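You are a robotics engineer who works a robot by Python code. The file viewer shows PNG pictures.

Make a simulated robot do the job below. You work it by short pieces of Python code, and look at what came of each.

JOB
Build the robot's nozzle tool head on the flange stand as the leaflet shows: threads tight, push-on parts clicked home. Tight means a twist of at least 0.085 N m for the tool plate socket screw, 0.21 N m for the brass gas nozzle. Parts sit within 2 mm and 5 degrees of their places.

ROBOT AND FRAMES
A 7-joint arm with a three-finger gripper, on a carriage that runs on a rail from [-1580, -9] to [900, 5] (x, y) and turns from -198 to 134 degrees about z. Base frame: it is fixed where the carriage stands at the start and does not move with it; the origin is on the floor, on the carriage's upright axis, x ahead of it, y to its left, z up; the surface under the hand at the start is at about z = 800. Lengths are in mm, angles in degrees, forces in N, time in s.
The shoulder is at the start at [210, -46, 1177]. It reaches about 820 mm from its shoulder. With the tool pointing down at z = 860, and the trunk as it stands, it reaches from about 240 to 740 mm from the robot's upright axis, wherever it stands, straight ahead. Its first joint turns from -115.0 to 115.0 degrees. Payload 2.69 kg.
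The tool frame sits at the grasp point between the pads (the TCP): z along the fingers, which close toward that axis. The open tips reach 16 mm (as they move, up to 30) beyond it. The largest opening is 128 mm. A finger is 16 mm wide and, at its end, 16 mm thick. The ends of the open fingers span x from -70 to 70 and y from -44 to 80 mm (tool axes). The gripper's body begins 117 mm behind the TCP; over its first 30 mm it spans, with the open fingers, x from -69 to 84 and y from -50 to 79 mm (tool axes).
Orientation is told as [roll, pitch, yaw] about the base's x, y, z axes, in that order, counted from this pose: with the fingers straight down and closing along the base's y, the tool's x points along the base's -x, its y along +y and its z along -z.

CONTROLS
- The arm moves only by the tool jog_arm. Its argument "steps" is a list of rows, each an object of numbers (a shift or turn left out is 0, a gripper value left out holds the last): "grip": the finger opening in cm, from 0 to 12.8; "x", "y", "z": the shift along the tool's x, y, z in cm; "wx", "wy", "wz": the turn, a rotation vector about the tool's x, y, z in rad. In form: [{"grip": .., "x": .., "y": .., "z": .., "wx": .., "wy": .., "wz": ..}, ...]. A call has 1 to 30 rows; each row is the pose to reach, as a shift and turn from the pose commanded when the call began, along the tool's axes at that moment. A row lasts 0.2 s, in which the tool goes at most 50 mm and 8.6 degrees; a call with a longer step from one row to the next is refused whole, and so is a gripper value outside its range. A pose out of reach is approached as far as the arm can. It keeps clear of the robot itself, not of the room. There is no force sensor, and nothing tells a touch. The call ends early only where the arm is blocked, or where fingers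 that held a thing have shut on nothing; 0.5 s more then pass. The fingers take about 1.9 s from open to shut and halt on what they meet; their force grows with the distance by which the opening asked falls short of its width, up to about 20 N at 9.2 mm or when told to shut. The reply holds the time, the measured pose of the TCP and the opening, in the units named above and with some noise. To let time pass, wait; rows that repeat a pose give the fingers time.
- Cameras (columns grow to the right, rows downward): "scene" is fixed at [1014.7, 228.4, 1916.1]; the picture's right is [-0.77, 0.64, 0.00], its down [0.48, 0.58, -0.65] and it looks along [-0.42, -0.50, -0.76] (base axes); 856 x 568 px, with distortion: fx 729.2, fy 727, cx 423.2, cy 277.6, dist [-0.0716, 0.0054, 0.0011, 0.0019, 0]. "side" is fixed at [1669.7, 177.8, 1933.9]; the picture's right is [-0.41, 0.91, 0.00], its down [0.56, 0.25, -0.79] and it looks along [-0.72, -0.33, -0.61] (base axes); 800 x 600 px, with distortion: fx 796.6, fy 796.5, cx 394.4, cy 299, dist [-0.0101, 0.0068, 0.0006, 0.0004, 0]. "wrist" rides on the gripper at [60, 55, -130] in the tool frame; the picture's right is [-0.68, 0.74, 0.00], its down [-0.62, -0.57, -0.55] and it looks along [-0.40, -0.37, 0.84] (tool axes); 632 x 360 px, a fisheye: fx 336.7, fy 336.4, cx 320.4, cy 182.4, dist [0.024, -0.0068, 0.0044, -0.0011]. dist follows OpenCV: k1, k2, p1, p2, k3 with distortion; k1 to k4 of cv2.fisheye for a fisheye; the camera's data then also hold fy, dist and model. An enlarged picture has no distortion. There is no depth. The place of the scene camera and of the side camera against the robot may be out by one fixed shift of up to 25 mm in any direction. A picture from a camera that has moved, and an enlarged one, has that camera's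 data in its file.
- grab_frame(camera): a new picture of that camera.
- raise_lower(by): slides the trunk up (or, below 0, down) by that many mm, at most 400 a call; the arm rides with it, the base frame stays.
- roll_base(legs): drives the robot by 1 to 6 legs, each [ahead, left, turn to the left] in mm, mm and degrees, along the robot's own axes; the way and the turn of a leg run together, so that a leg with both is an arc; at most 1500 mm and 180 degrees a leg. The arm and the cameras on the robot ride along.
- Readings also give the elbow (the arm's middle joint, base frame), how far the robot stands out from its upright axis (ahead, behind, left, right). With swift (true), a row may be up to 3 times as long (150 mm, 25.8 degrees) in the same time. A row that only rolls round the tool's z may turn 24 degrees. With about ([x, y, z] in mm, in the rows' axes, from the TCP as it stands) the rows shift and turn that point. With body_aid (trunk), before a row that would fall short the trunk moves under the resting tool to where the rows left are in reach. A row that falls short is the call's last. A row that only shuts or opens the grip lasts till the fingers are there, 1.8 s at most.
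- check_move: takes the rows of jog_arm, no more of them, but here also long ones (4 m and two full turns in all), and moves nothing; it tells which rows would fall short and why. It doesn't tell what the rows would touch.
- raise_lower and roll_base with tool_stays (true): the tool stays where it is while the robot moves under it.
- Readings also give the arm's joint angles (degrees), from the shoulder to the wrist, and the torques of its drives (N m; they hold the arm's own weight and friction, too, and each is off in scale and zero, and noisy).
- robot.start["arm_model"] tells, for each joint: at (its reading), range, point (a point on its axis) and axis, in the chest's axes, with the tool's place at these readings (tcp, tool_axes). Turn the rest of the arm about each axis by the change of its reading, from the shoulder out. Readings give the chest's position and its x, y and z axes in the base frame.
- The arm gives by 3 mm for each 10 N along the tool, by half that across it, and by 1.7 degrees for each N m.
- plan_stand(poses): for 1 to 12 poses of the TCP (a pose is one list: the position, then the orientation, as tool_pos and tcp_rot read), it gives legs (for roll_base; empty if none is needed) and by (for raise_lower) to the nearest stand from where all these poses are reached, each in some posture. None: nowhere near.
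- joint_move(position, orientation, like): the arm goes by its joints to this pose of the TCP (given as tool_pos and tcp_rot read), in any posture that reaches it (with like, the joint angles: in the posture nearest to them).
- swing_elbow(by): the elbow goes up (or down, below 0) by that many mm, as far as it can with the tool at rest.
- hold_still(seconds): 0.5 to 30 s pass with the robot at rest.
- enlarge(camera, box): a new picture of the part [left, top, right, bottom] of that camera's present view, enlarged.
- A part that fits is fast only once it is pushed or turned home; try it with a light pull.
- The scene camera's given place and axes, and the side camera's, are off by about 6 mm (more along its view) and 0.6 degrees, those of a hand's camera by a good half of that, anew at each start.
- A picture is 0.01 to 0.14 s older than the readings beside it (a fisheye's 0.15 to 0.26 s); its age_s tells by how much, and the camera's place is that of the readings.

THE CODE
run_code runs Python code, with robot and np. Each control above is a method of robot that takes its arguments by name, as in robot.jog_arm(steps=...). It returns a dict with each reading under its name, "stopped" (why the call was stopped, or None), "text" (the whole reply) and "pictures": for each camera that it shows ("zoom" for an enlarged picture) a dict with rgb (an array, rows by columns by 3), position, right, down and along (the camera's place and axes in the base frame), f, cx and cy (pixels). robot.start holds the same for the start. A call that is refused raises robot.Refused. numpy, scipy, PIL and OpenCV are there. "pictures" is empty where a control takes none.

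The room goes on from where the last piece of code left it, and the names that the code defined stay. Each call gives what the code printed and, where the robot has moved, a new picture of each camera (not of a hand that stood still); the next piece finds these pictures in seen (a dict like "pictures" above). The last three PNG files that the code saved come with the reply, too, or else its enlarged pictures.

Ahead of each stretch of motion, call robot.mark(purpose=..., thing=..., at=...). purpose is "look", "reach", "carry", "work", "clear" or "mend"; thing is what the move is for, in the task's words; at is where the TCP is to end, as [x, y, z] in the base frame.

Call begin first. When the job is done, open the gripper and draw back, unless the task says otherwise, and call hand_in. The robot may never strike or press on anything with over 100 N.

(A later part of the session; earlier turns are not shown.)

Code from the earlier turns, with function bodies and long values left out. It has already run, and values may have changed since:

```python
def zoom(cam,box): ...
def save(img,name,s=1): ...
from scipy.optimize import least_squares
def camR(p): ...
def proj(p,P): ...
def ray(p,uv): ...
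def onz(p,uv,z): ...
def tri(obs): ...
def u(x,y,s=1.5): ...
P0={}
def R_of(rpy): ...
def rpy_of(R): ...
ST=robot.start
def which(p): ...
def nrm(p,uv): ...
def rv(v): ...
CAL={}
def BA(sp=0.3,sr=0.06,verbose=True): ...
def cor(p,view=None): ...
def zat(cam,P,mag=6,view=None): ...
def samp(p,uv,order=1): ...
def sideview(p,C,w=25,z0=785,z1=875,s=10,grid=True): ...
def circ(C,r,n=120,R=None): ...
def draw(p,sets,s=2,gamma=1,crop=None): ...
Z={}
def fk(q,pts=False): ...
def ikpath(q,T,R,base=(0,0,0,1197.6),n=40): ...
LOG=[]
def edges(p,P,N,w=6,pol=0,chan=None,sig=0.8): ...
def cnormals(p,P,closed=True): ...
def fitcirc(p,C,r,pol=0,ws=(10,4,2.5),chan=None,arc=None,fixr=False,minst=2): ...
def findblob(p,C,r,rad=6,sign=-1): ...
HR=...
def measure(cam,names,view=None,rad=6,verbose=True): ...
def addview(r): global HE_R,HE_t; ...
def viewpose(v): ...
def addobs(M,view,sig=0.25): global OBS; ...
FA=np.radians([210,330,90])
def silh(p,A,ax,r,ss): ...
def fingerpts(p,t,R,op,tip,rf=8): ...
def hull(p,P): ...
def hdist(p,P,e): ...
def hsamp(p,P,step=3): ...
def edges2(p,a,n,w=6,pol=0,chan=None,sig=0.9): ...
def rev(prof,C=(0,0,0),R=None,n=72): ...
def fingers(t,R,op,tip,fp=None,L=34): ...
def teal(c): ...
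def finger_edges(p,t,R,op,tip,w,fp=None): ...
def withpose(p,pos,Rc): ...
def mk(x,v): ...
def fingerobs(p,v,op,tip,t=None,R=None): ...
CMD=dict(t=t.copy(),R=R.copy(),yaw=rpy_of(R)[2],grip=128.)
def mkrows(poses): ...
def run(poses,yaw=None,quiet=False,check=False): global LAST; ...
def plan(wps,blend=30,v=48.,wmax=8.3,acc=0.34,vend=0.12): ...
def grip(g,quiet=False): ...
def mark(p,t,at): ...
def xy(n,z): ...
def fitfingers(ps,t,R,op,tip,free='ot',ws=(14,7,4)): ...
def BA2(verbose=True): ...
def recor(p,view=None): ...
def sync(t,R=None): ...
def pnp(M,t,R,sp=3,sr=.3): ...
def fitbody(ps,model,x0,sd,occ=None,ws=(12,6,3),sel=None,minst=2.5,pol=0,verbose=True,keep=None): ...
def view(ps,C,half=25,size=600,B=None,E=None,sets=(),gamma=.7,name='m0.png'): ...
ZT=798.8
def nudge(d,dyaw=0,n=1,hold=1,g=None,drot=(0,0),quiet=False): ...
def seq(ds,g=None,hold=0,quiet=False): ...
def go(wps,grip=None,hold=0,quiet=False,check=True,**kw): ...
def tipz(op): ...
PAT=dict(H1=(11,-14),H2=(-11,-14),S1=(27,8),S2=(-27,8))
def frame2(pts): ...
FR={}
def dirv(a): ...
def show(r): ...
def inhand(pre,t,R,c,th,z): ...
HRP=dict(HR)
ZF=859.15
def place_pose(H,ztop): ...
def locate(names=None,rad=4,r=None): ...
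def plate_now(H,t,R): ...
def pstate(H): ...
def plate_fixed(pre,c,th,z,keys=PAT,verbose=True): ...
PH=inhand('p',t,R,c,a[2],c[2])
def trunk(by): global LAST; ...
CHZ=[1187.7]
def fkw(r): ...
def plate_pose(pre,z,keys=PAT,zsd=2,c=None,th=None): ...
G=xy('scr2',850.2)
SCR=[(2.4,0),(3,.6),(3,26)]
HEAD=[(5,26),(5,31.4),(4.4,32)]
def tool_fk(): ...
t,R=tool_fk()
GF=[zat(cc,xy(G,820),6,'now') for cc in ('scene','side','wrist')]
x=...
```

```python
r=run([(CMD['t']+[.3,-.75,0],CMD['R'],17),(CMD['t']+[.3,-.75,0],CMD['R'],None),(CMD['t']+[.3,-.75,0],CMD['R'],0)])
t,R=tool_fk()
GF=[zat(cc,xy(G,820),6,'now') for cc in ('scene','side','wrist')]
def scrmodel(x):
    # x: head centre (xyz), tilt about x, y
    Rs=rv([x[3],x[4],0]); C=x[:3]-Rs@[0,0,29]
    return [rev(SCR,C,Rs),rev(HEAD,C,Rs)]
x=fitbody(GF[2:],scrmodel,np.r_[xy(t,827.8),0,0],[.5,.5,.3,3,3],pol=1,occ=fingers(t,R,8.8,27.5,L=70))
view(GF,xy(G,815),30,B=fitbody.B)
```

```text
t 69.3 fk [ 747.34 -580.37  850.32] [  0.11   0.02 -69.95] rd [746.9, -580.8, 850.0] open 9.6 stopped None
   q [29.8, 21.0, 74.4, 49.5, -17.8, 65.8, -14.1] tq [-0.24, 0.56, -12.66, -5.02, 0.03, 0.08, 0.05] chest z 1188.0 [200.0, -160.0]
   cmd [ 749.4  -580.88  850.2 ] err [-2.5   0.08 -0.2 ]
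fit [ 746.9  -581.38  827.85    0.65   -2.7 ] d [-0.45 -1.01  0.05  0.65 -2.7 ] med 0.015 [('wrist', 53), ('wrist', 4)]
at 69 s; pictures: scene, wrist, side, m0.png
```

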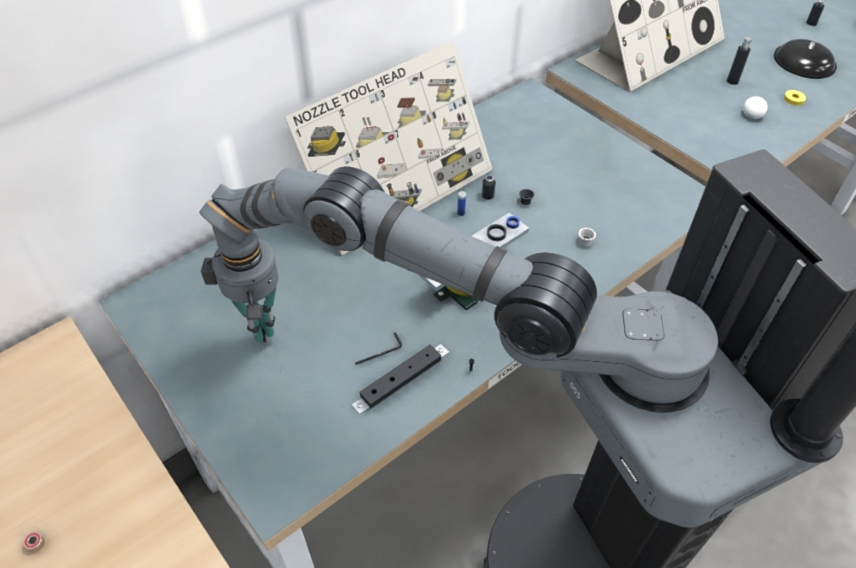

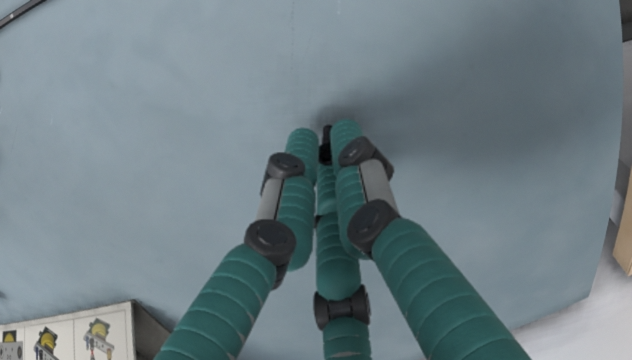

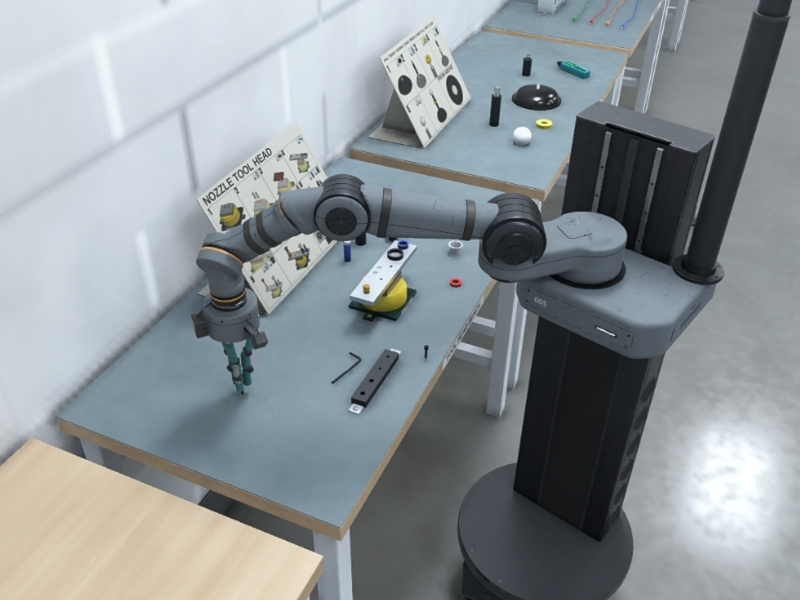

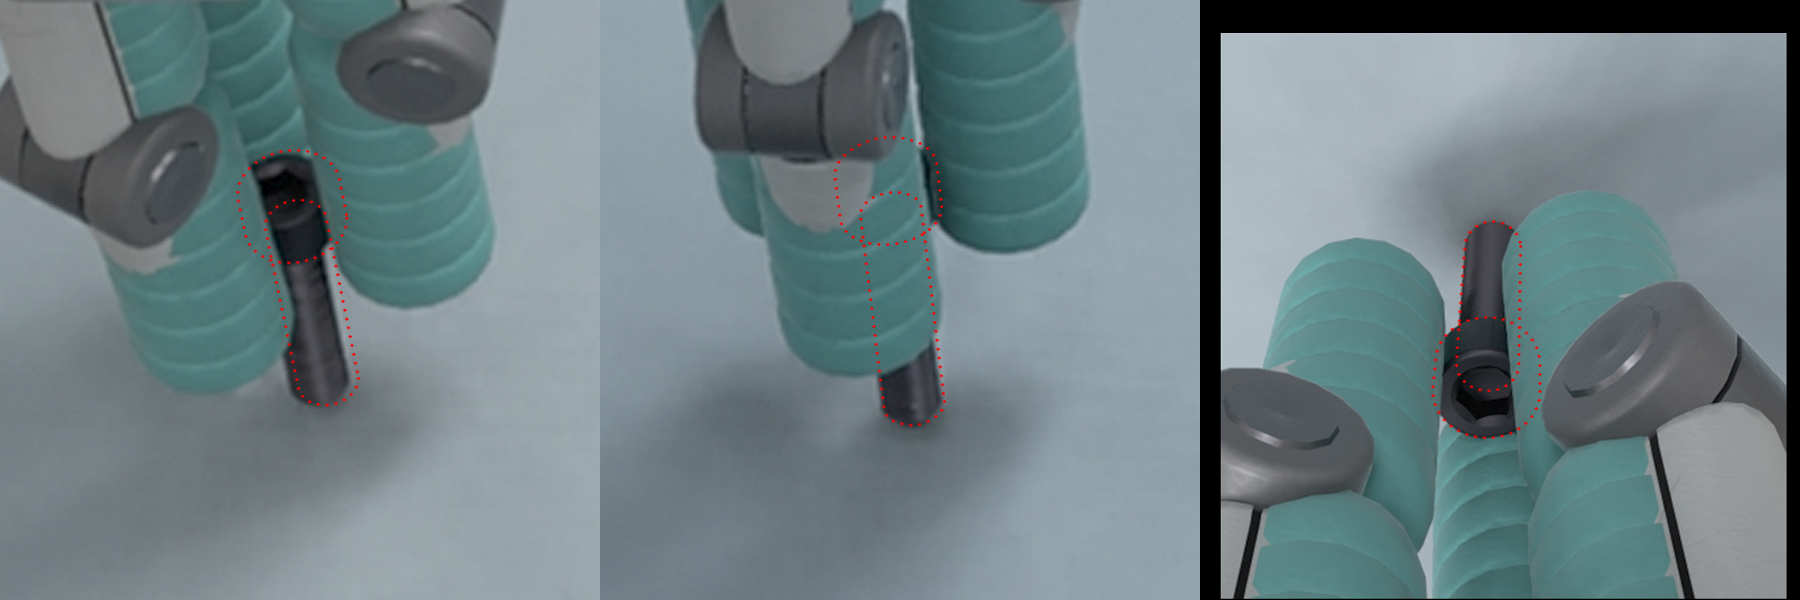

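```python
ZP=ZF+21.1
def setplate(x):
    FR['q']=(FR[''][0]+x[:2],FR[''][1]+x[3])
    for k,uv in list(PAT.items())+[('stud',(85.5,0)),('ringK',(-68,0)),('ringB',(-112,0))]: P0['q'+k]=xy(FR['q'][0],ZP)+rv([0,0,FR['q'][1]])@np.r_[uv,0]
setplate(np.array([-.04,-.03,21.1,.14]))
HR['qS1']=3.4
HELD=np.array([0,0,51.4])
G=xy('qS2',ZP+51.4+2.7)
mark('carry','first tool plate socket screw',G-[0,0,23.7])
r=go([(xy(CMD['t'],950),None,None),(xy(G,975),30,None),(G,30,None)],blend=[70,28],hold=3)
t,R=locate()
GF=[zat(cc,xy(G,ZP+10),6,'now') for cc in ('scene','side','wrist')]
def fitscrew(GF,t,R,hz=22.4,tilt=(0,0),ws=(8,4,2.5),zmin=None):
    sel=None if zmin is None else (lambda p,a,n,j:(hdist(p,rev([(6,zmin),(6,zmin+50)],xy(t,0)),a)<0)&(hdist(p,rev([(4.6,zmin),(4.6,zmin-50)],xy(t,0)),a)>0) if j==0 else np.ones(len(a),bool))
    x=fitbody(GF,scrmodel,np.r_[t+R@[0,0,hz],tilt],[.12,.12,.4,3,3],pol=1,occ=fingers(t,R,8.8,27.5,L=70),ws=ws,sel=sel)
    tip=x[:3]-rv([x[3],x[4],0])@[0,0,29]; print('tip in tool',R.T@(tip-t),'tilt',x[3:]); return x,tip
x,tip=fitscrew(GF,t,R); print('tip-hole',tip-P0['qS2'],'err',t-CMD['t'])
view(GF,xy(G,ZP+10),22,B=fitbody.B,sets=[circ(P0['qS2'],3.4,30)])
```

```text
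t 73.4 fk [ 324.33 -449.24  931.86] [ 0.26 -0.11 29.94] rd [323.7, -449.6, 932.5] open 9.0 stopped None
   q [55.0, 49.0, 35.0, 117.7, -8.5, 31.9, -157.0] tq [0.03, 0.21, -8.55, -3.17, -0.04, 0.12, 0.06] chest z 1189.0 [340.0, -20.0]
   cmd [ 325.22 -450.39  934.35] err [-1.52  0.79 -1.85]
[]
fit [ 325.25 -448.84  909.09   -0.65    1.98] d [ 0.94  0.3  -0.38 -0.65  1.98] med 0.107 [('scene', 41), ('side', 35), ('wrist', 49), ('wrist', 6)]
tip in tool [ 0.12 -0.13 51.76] tilt [-0.65  1.98]
tip-hole [-0.97  1.22 -0.14] err [-0.9   1.14 -2.49]
at 73 s; pictures: scene, wrist, side, m0.png
```

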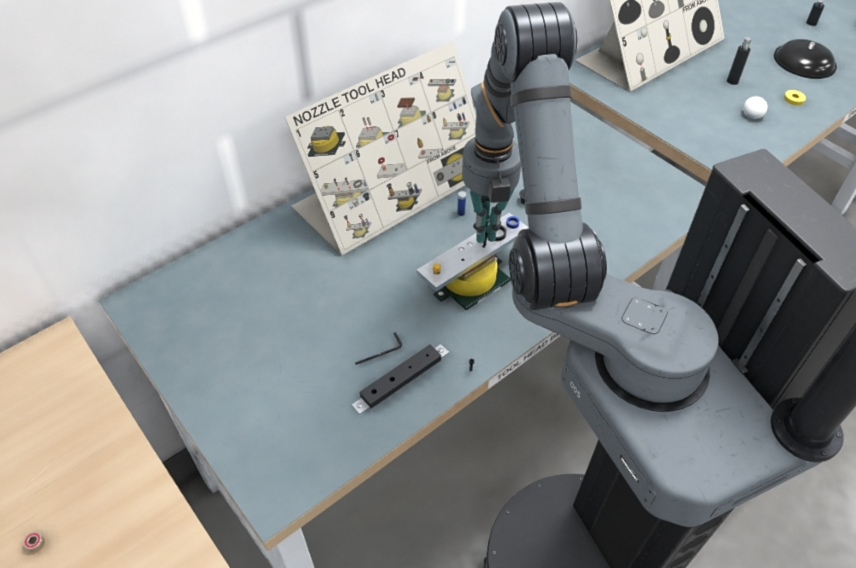

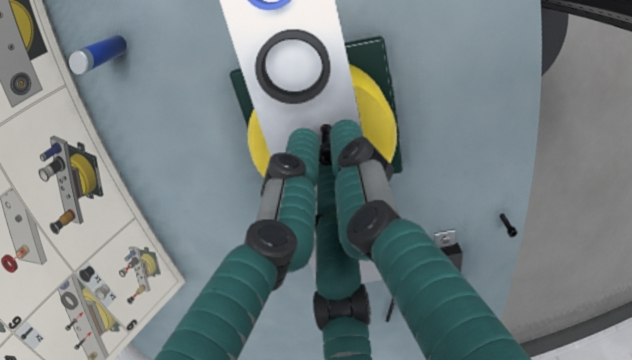

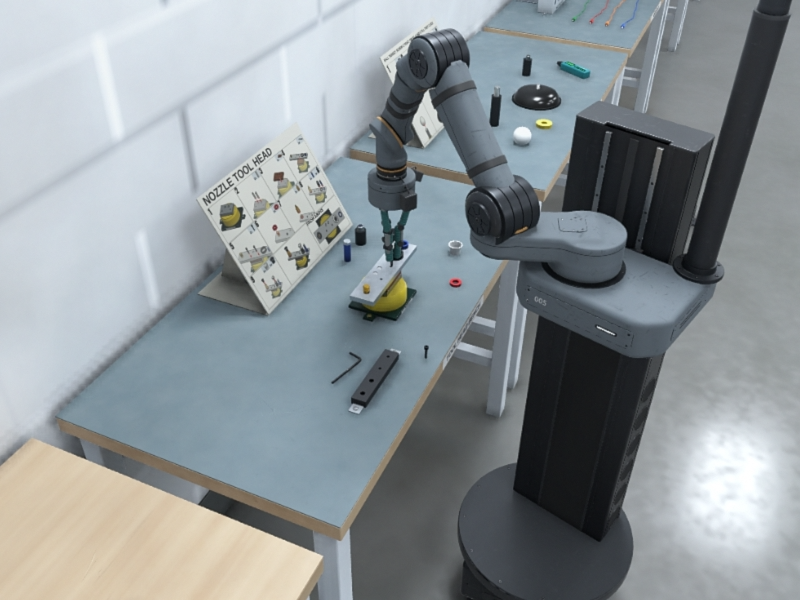

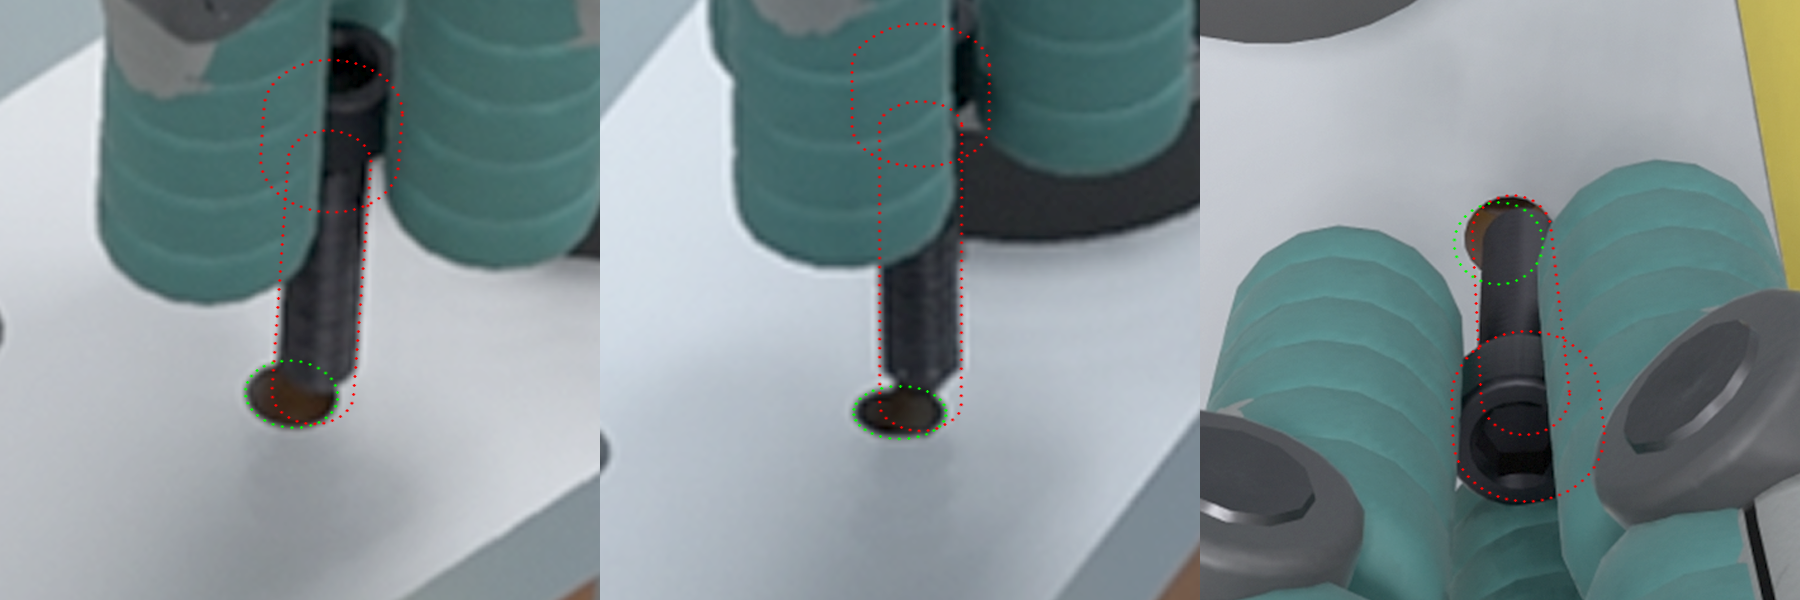

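```python
c,th=FR['p']; LOC={}
for n,r0,h0 in (('ringK',19,10),('ringB',13,10),('stud',7,17)):
    ps=[recor(Z[n,cc]) for cc in ('scene','side')]
    if n=='stud': mod=lambda x:[rev([(x[2]-.35,0),(x[2],7),(x[2],x[3]-1.2),(x[2]-1.2,x[3])],xy(x,811.22))]
    else: mod=lambda x:[rev([(x[2],0),(x[2],x[3])],xy(x,811.22))]
    x=fitbody(ps,mod,np.r_[P0[n][:2],r0,h0],[2,2,1,.2],ws=(8,4,3)); LOC[n]=rv([0,0,-th])[:2,:2]@(x[:2]-c); print(n,LOC[n],x[2:])
b=fitfingers(GF[:2],t+[0,0,2],R,8.2,27.5,'po'); print(b[0][0],b[0][2],b[1:])
```

```text
fit [ 605.87 -599.29   18.94   10.1 ] d [ 0.15 -0.24 -0.06  0.1 ] med 0.035 [('scene', 245), ('side', 217)]
ringK [-68.11   0.11] [18.94 10.1 ]
fit [ 645.79 -617.96   12.96   10.12] d [ 0.48  0.1  -0.04  0.12] med 0.060 [('scene', 178), ('side', 161)]
ringB [-112.18    0.06] [12.96 10.12]
fit [ 467.21 -534.11    7.16   17.75] d [0.49 0.24 0.16 0.75] med 0.075 [('scene', 123), ('side', 113)]
stud [85.11 -0.04] [ 7.16 17.75]
[ 324.22 -450.    932.35] 8.385686929534236 (np.float64(0.026704280914962228), 89)
at 73 s; pictures: none, as the robot has not moved
```

```python
def setplate(x):
    FR['q']=(FR[''][0]+x[:2],FR[''][1]+x[3])
    for k,uv in list(PAT.items())+[('stud',(85.1,0)),('ringK',(-68.08,0)),('ringB',(-112.12,0))]: P0['q'+k]=xy(FR['q'][0],ZP)+rv([0,0,FR['q'][1]])@np.r_[uv,0]
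setplate(np.array([-.04,-.03,21.1,.14]))
BODY=dict(qringK=[(18.97,0),(18.97,10)],qringB=[(12.97,0),(12.97,10)],qstud=[(6.8,0),(7.15,7),(7.15,16.6),(6,17.8)])
def handhulls(t,R,op):
    H=fingers(t,R,op,tipz(op),L=75)
    for a in FA:
        e=np.array([np.cos(a),np.sin(a),0]); n=np.array([-e[1],e[0],0])
        for dz in (36,70):
            H.append(t+np.vstack([e*(op/2+14+9*np.cos(b))+n*s+[0,0,tipz(op)-dz+9*np.sin(b)] for b in np.linspace(0,6.28,16) for s in (-12,12)])@R.T)
        H.append(t+np.vstack([circ(e*(op/2+10)+[0,0,tipz(op)-70],11,16),circ(e*34+[0,0,-100],11,16)])@R.T)
    return H
def locate2(t=None,R=None,bodies=None,sp=.7,ws=(12,5,2.5)):
    if t is None: t,R=tool_fk()
    CAL['tools']['now']=(t,R); op=LAST['opening']; items=[]
    for n in bodies or BODY:
        try: p=zat('wrist',P0[n]+[0,0,5],4.5,'now')
        except Exception: continue
        if abs(proj(p,P0[n])-316).max()<500 and (P0[n]-p['position'])@p['along']>40: items.append((n,p,rev(BODY[n],P0[n])))
    for n in HR:
        try: p=zat('wrist',P0[n],6,'now')
        except Exception: continue
        C,sc=findblob(p,P0[n],HR[n],4)
        if sc>.8: items.append((n,p,circ(P0[n],HR[n],60)))
    x=np.zeros(6)
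    def pose(x): return t+x[:3],rv(x[3:])@R
    def pc(p,x): tt,RR=pose(x); return withpose(p,tt+RR@CAL['he'][0],RR@CAL['he'][1])
    for w in ws:
        E=[]; occ=handhulls(*pose(x),op)
        for n,p,P in items:
            q=pc(p,x); a,nn=hsamp(q,P,4); k=np.ones(len(a),bool)
            for Q in occ: k&=hdist(q,Q,a)>2*w+3
            if k.sum()<8: continue
            e,st=edges2(q,a[k],nn[k],2*w,1 if n not in('qstud',) else 0)
            if (st>4).sum()>8: E.append((n,p,P,e[st>4]))
        def res(x):
            r=[x[:3]/sp*.3,x[3:]/.08*.3]
            for n,p,P,e in E: r.append(hdist(pc(p,x),P,e)*((P.mean(0)-p['position'])@p['along'])/p['f'])
            return np.concatenate(r)
        s=least_squares(res,x,loss='soft_l1',f_scale=w/25); x=s.x
    CAL['tools']['now']=pose(x); print('loc',pose(x)[0],rpy_of(pose(x)[1]),'d',x,'med %.3f'%np.median(abs(s.fun)),[(n,len(e)) for n,p,P,e in E])
    return pose(x)
HR.update(r1=3.1,r2=3.1,r3=5.2,r4=5.2); HR.pop('noz'); HR.pop('black')
t,R=locate2(b[0][0],R,sp=.3)
GF=[zat(cc,xy(G,ZP+16),6,'now') for cc in ('scene','side','wrist')]
x=fitbody(GF,scrmodel,np.r_[t+R@[0,0,19],1.5,0],[.1,.1,2,3,3],pol=1,occ=fingers(t,R,8.4,27.5,L=70)+[circ(P0['qS2'],3.5)],ws=(6,4,2.5))
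tip=x[:3]-rv([x[3],x[4],0])@[0,0,29]; print(R.T@(x[:3]-t),R.T@(tip-t),tip-P0['qS2'])
view(GF,xy(G,ZP+16),22,B=fitbody.B,sets=[circ(P0['qS2'],3.4,30)],gamma=.5)
view(GF,xy(G,ZP+16),22,gamma=.5,name='m1.png')
```

```text
loc [ 324.   -450.08  932.92] [ 0.25 -0.1  29.94] d [-0.22 -0.08  0.57 -0.02  0.    0.  ] med 0.016 [('qringK', 253), ('qringB', 130)]
fit [ 324.06 -450.29  912.77    2.23   -0.27] d [ 0.07 -0.3  -1.16  0.73 -0.27] med 0.052 [('scene', 43), ('side', 34), ('wrist', 19), ('wrist', 2)]
[ 0.09 -0.3  20.16] [-0.54  0.49 49.14] [-1.02  1.23  3.54]
at 73 s; pictures: m0.png, m1.png
```

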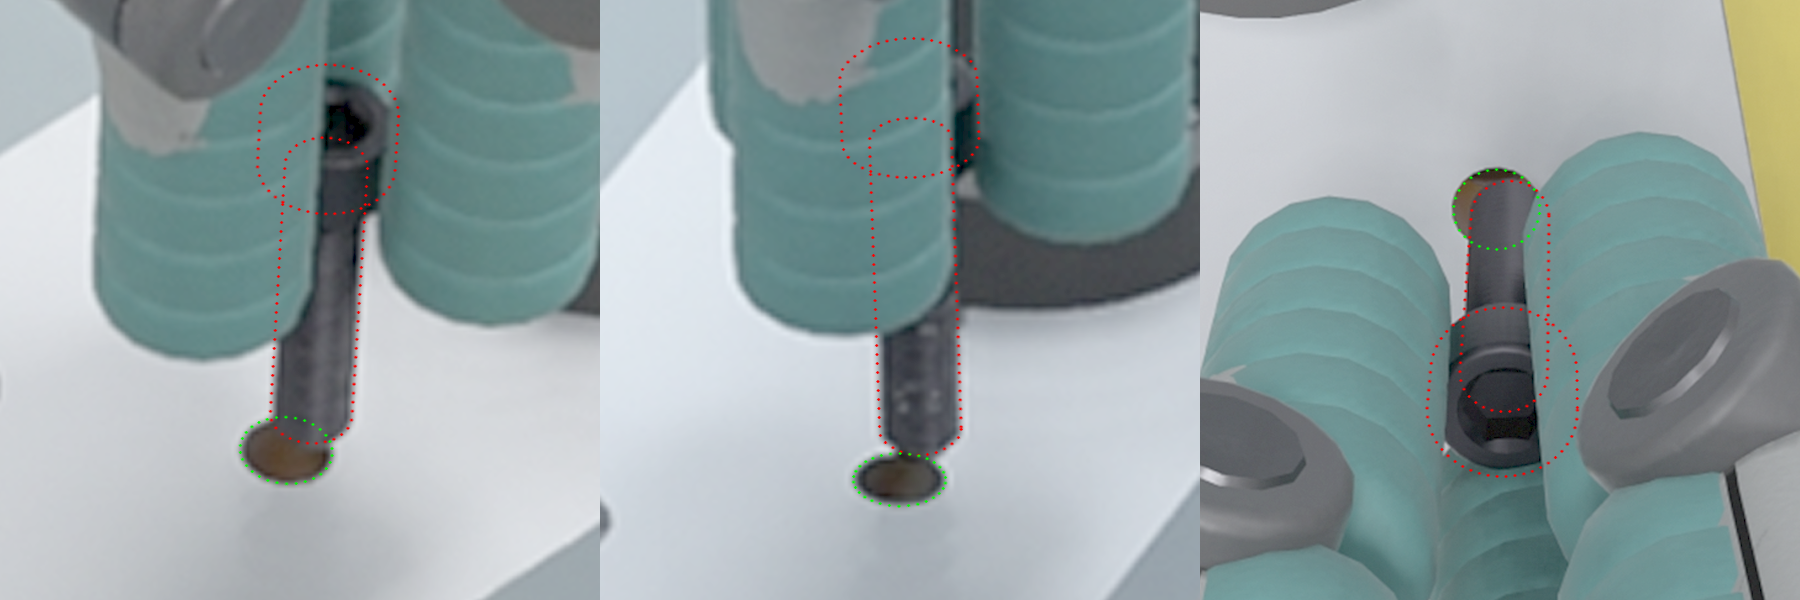

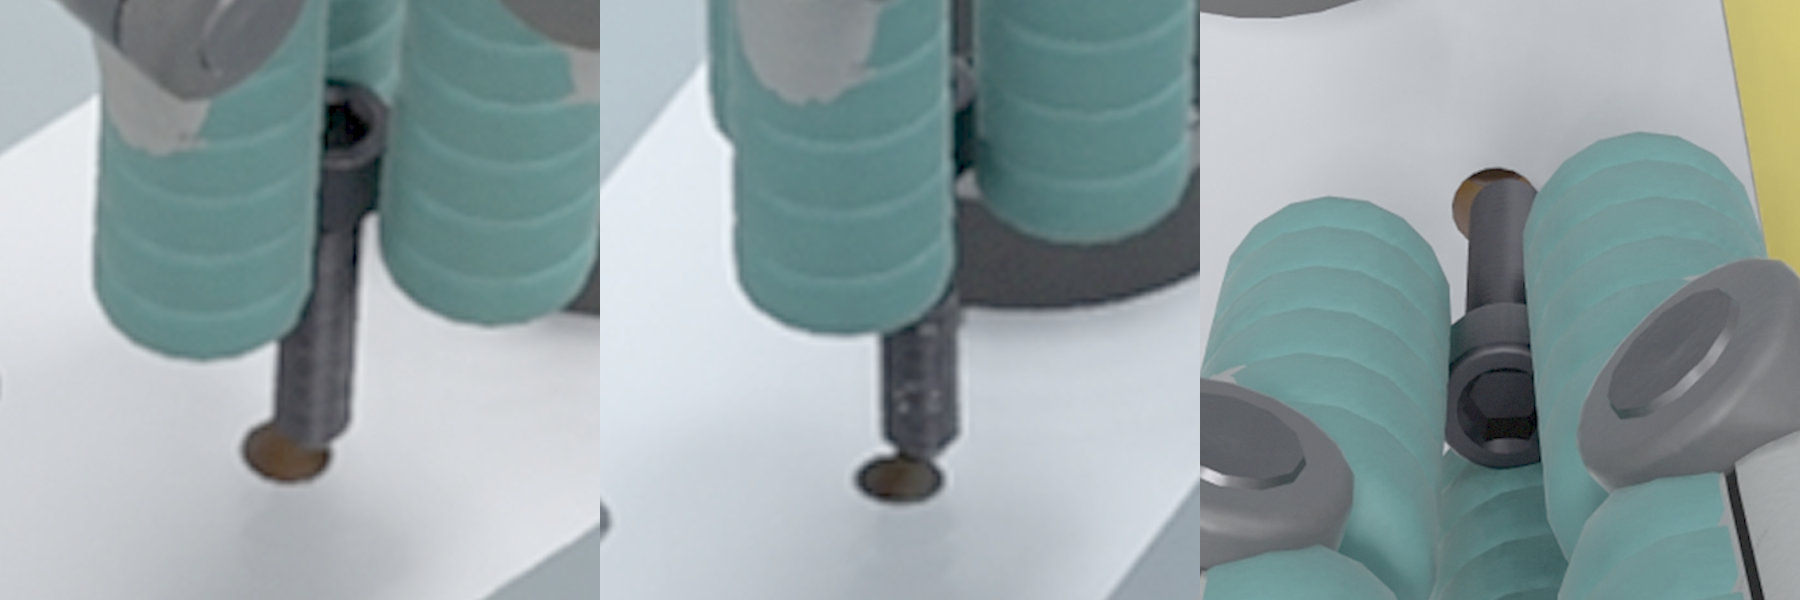

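```python
SCR=[(1.7,0),(3,1.4),(3,26)]
r=seq([(.3,-1,-1),(.3,-1,-3),(.3,-.9,-5),(.3,-.8,-8)],hold=2)
t,R=tool_fk(); t,R=locate2(t+[0,0,1],R)
GF=[zat(cc,xy(G,ZP+12),6,'now') for cc in ('scene','side','wrist')]
print('err',t-CMD['t'])
view(GF,xy(G,ZP+12),22,B=scrmodel(np.r_[t+R@[0,0,20.8],1,0]),gamma=.5)
```

```text
t 74.7 fk [ 324.62 -451.7   924.69] [ 0.21 -0.   29.93] rd [324.7, -452.2, 925.4] open 9.0 stopped None
   q [54.8, 49.0, 36.4, 117.3, -8.2, 30.6, -156.4] tq [0.03, 0.48, -8.75, -2.84, 0.11, 0.01, -0.02] chest z 1189.0 [340.0, -20.0]
   cmd [ 325.52 -451.19  926.35] err [-0.82 -1.01 -0.95]
loc [ 324.88 -451.97  926.16] [ 0.17 -0.03 29.9 ] d [ 0.26 -0.27  0.46 -0.02 -0.04 -0.03] med 0.019 [('qringK', 261), ('qringB', 125)]
err [-0.64 -0.78 -0.19]
at 75 s; pictures: scene, wrist, side, m0.png
```

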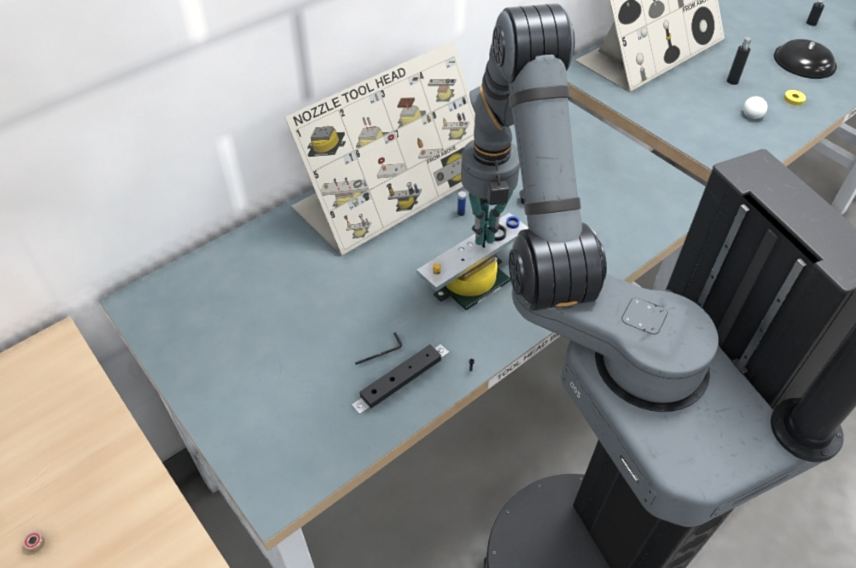

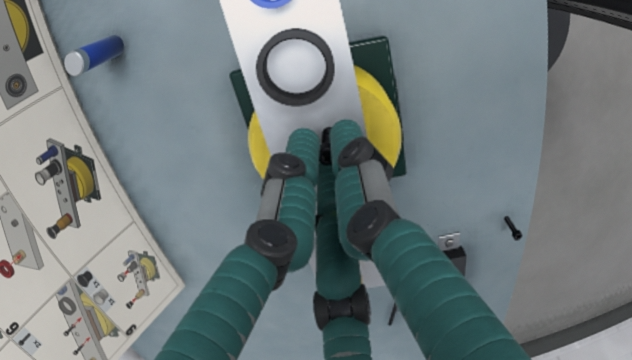

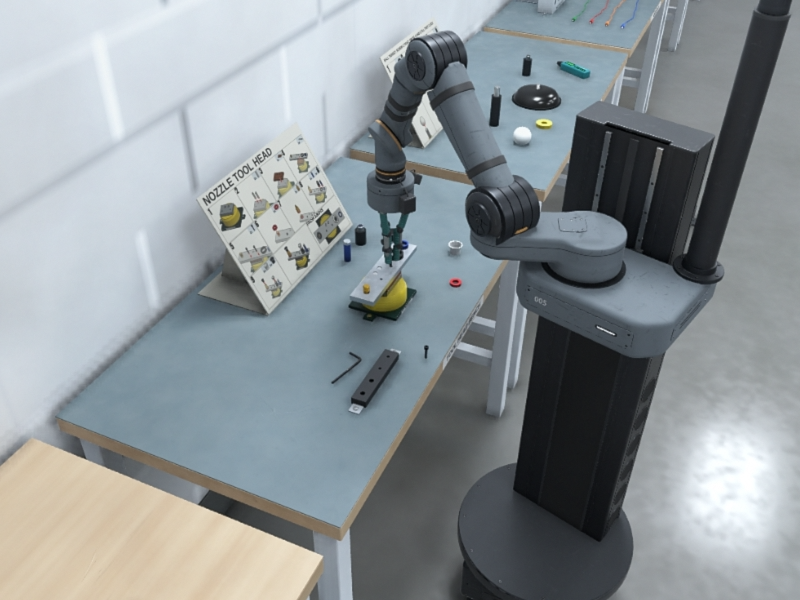

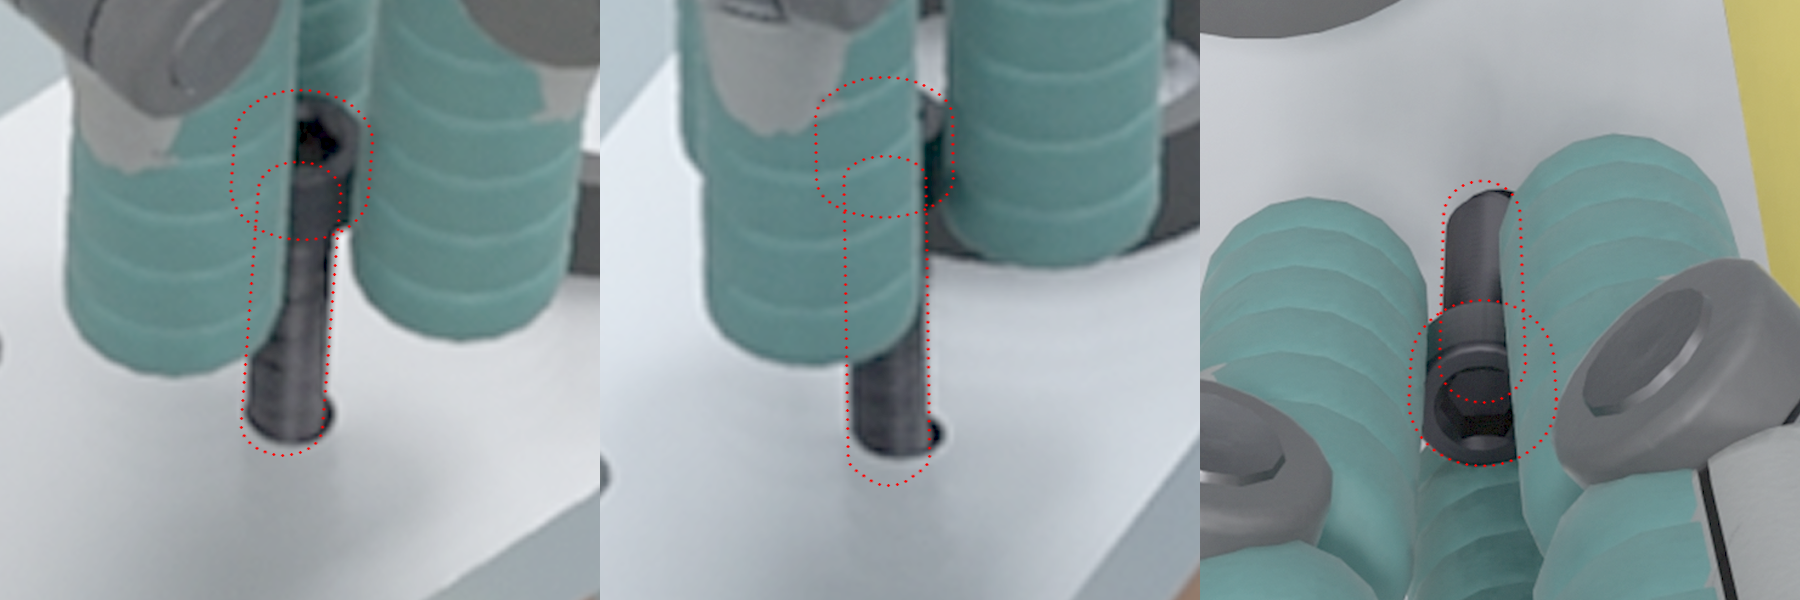

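```python
r=seq([(.2,.6,-3),(.3,.7,-7),(.3,.8,-11)],g=16,quiet=True)
r=seq([(0,.3,-3.5)],hold=3)
t,R=tool_fk(); t,R=locate2(t+[0,0,1.3],R); print('err',t-CMD['t'])
GF=[zat(cc,xy(G,ZP+8),6,'now') for cc in ('scene','side','wrist')]
def headz(n,GF,t,R,z0):
    op=LAST['opening']
    x=fitbody(GF,lambda x:[rev(HEAD,[x[0],x[1],x[2]-26])],np.r_[P0[n][:2],ZP+z0],[.3,.3,3],pol=1,occ=lambda p:handhulls(t,R,op)[:3],ws=(8,4,2.5))
    print('head: off',x[:2]-P0[n][:2],'gap under head %.2f'%(x[2]-ZP)); return x
x=headz('qS2',GF,t,R,4)
view(GF,xy(G,ZP+8),22,B=fitbody.B,gamma=.5)
```

```text
t 76.8 fk [ 325.65 -450.07  909.7 ] [ 0.29 -0.2  29.96] rd [324.5, -450.6, 910.9] open 15.3 stopped None
   q [54.5, 49.4, 38.9, 117.5, -7.4, 27.7, -155.8] tq [-0.16, 0.05, -8.68, -2.92, 0.03, 0.06, 0.02] chest z 1189.0 [340.0, -20.0]
   cmd [ 325.82 -450.09  911.85] err [-1.32 -0.51 -0.95]
loc [ 324.88 -450.54  910.83] [ 0.25 -0.21 29.97] d [-0.77 -0.46 -0.16 -0.03 -0.03  0.01] med 0.019 [('qringK', 281), ('qringB', 134)]
err [-0.94 -0.45 -1.02]
fit [ 325.36 -450.35  883.97] d [ 0.14  0.04 -0.28] med 0.109 [('scene', 27), ('side', 21), ('wrist', 101)]
head: off [0.14 0.04] gap under head 3.72
at 77 s; pictures: scene, wrist, side, m0.png
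```

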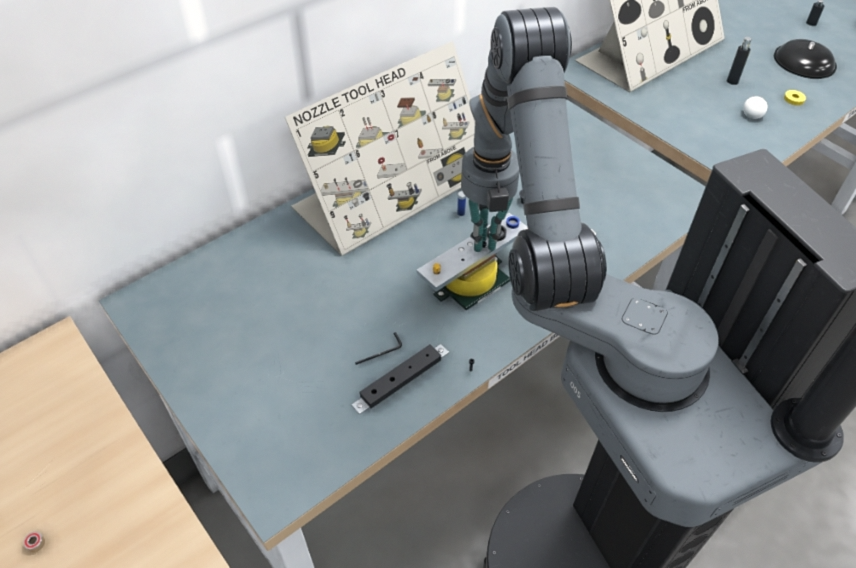

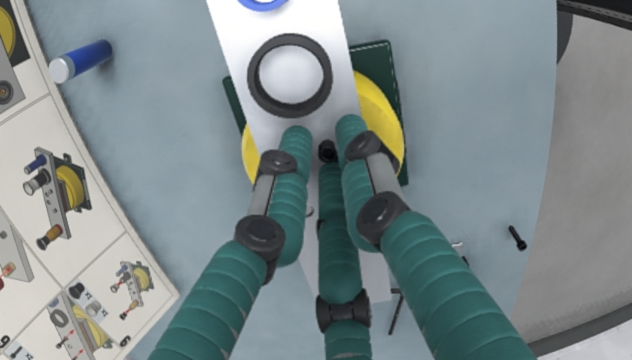

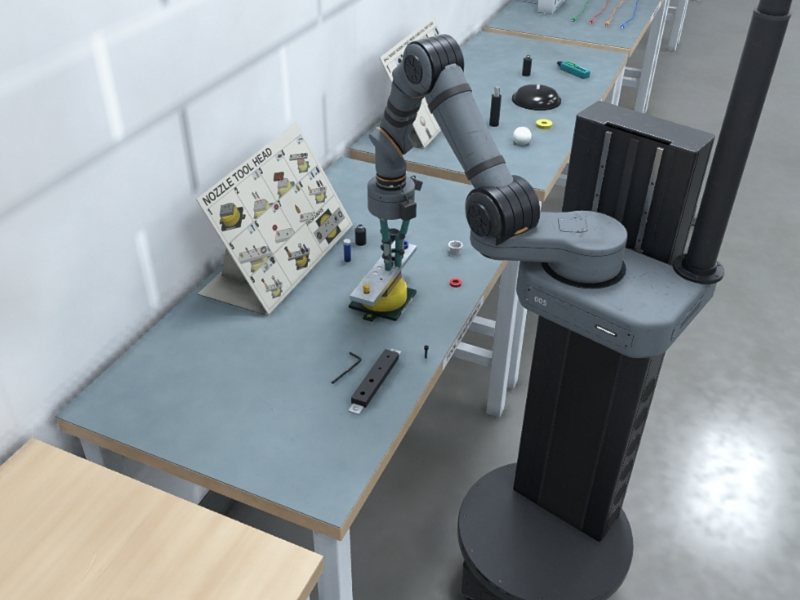

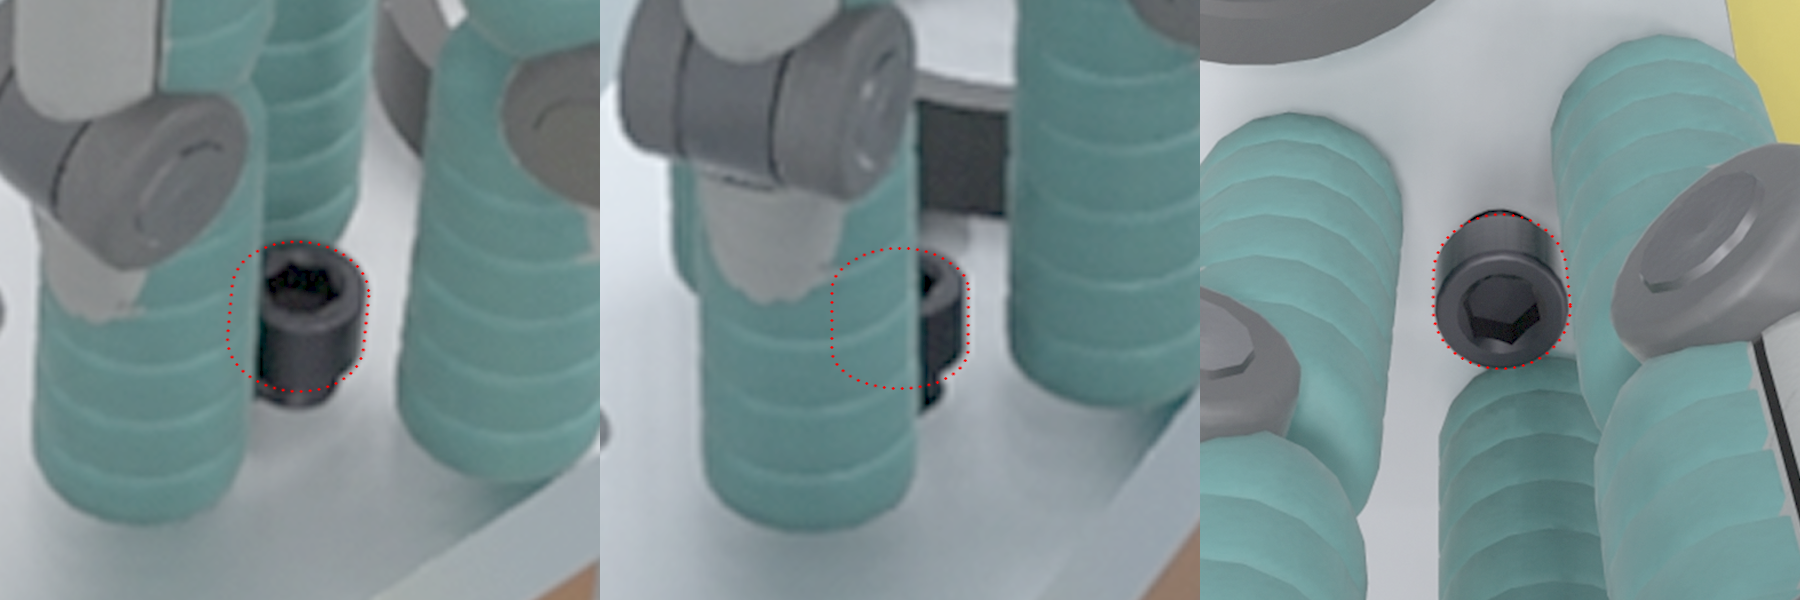

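```python
HEAD=[(4.8,26),(4.8,31.4),(4.3,32)]
def rollrows(items,quiet=False):
    """items: (cw degrees from the start, base offset xyz, grip or None)"""
    global LAST
    rows=[]
    for a,d,g in items:
        dd=CMD['R'].T@np.array(d,float)/10
        row=dict(wz=float(np.radians(a)))
        if np.any(np.array(d[:2])!=0): row.update(x=float(dd[0]),y=float(dd[1]))
        row['z']=float(dd[2])
        if g is not None: row['grip']=g/10; CMD['grip']=g
        rows.append(row)
    r=robot.jog_arm(steps=rows); LAST=r; LOG.append({k:v for k,v in r.items() if k!='pictures'})
    l=rows[-1]; CMD['t']=CMD['t']+CMD['R']@np.array([l.get('x',0),l.get('y',0),l['z']])*10; CMD['R']=CMD['R']@rv([0,0,items[-1][0]]); CMD['yaw']-=items[-1][0]
    if r['stopped'] or [k for k in r if k not in ST]: print('!!',r['text'])
    if not quiet: show(r)
    if r['stopped']: raise RuntimeError('stopped')
    return r
def ramp(total,step=23.8):
    n=int(np.ceil(abs(total)/step+.8)); w=np.ones(n); w[0]=.7; w[-1]=.5
    return np.cumsum(w)/w.sum()*total
mark('work','first tool plate socket screw',CMD['t']-[0,0,1.5])
A=ramp(330)
it=[(0,(0,0,0),0)]+[(a,(0,0,-.8-a/360*1.0),None) for a in A]+[(330,(0,0,-.8-330/360),None)]
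try: r=rollrows(it)
except robot.Refused as e: print('refused',e)
```

```text
t 80.9 fk [ 325.54 -449.68  908.5 ] [ 0.08 -0.01 59.97] rd [325.2, -450.4, 909.7] open 9.4 stopped None
   q [25.7, 83.2, 47.7, 95.8, -11.1, 42.4, 165.0] tq [-0.14, 0.31, -10.96, -4.01, -0.04, -0.25, 0.06] chest z 1189.0 [10.0, -350.0]
at 81 s; pictures: scene, wrist, side
```

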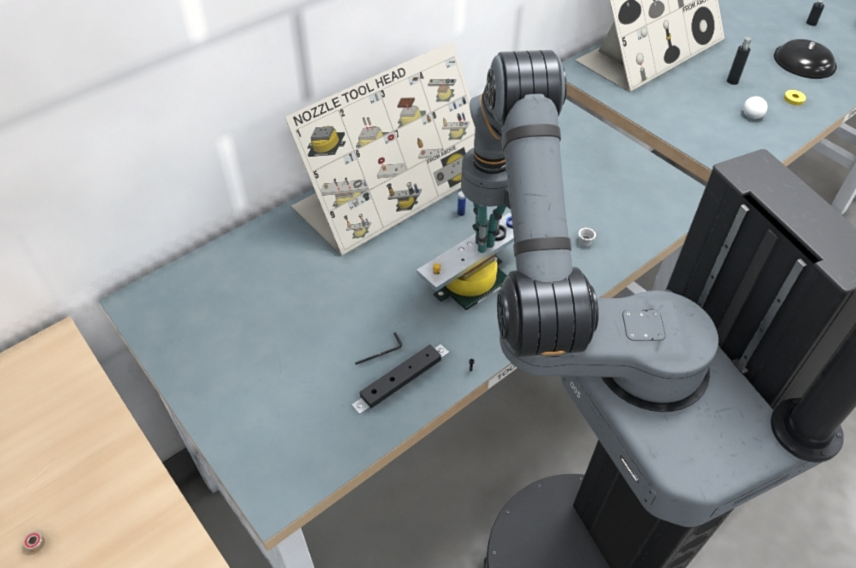

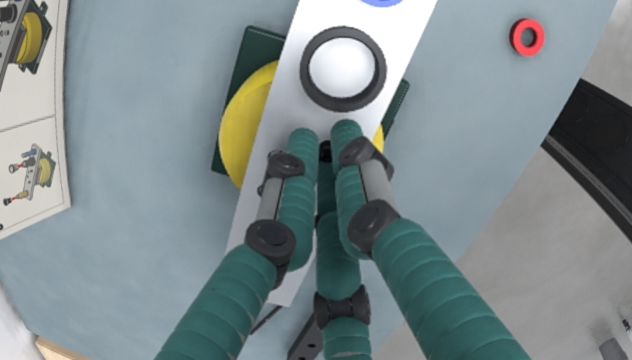

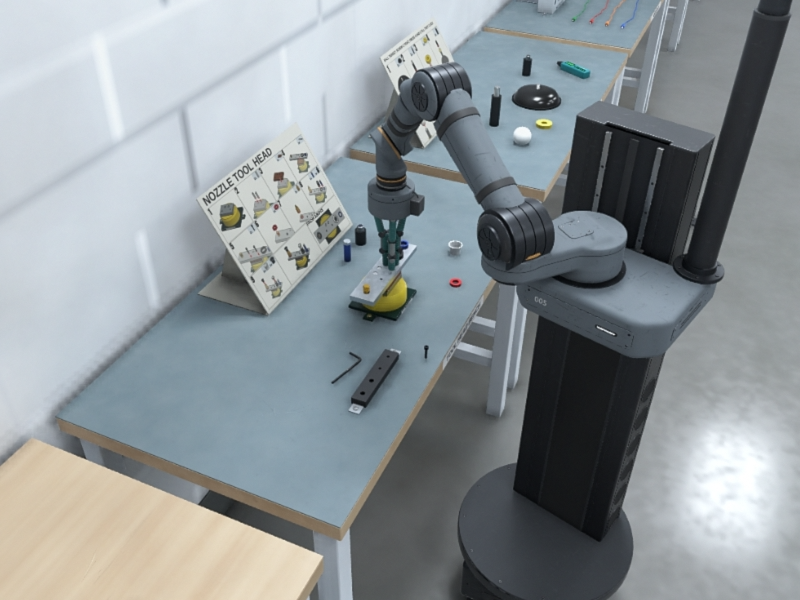

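```python
CHZ[0]=1188.8
r=run([(CMD['t'],CMD['R'],17),(CMD['t'],CMD['R'],None)])
t,R=locate2(); print('err',t-CMD['t'])
GF=[zat(cc,xy(G,ZP+8),6,'now') for cc in ('scene','side','wrist')]
x=headz('qS2',GF,t,R,3)
view(GF,xy(G,ZP+8),22,B=fitbody.B,gamma=.5)
plate_pose('p',ZP,keys=['S1'],zsd=.05)
```

```text
t 81.6 fk [ 326.19 -450.12  909.7 ] [ 0.07  0.   60.07] rd [325.0, -450.4, 909.8] open 16.5 stopped None
   q [25.7, 83.1, 47.7, 95.8, -11.1, 42.4, 165.0] tq [-0.29, 0.32, -10.4, -3.49, -0.03, 0.05, 0.05] chest z 1189.0 [10.0, -350.0]
   cmd [ 325.82 -450.09  910.13] err [-0.82 -0.31 -0.33]
loc [ 324.88 -450.63  909.64] [ 0.06 -0.01 60.01] d [-1.31 -0.51 -0.07  0.01 -0.01 -0.06] med 0.017 [('qringK', 294), ('qringB', 114)]
err [-0.94 -0.54 -0.5 ]
fit [ 323.54 -450.97  886.47] d [-1.68 -0.58  3.22] med 0.036 [('scene', 3), ('wrist', 119)]
head: off [-1.68 -0.58] gap under head 6.22
plate (fixed cams) [ 0.    0.07 21.1  -0.  ] sd [0.29 0.94 0.05 2.  ] ['S1sc', 'S1si']
at 82 s; pictures: scene, wrist, side, m0.png
```

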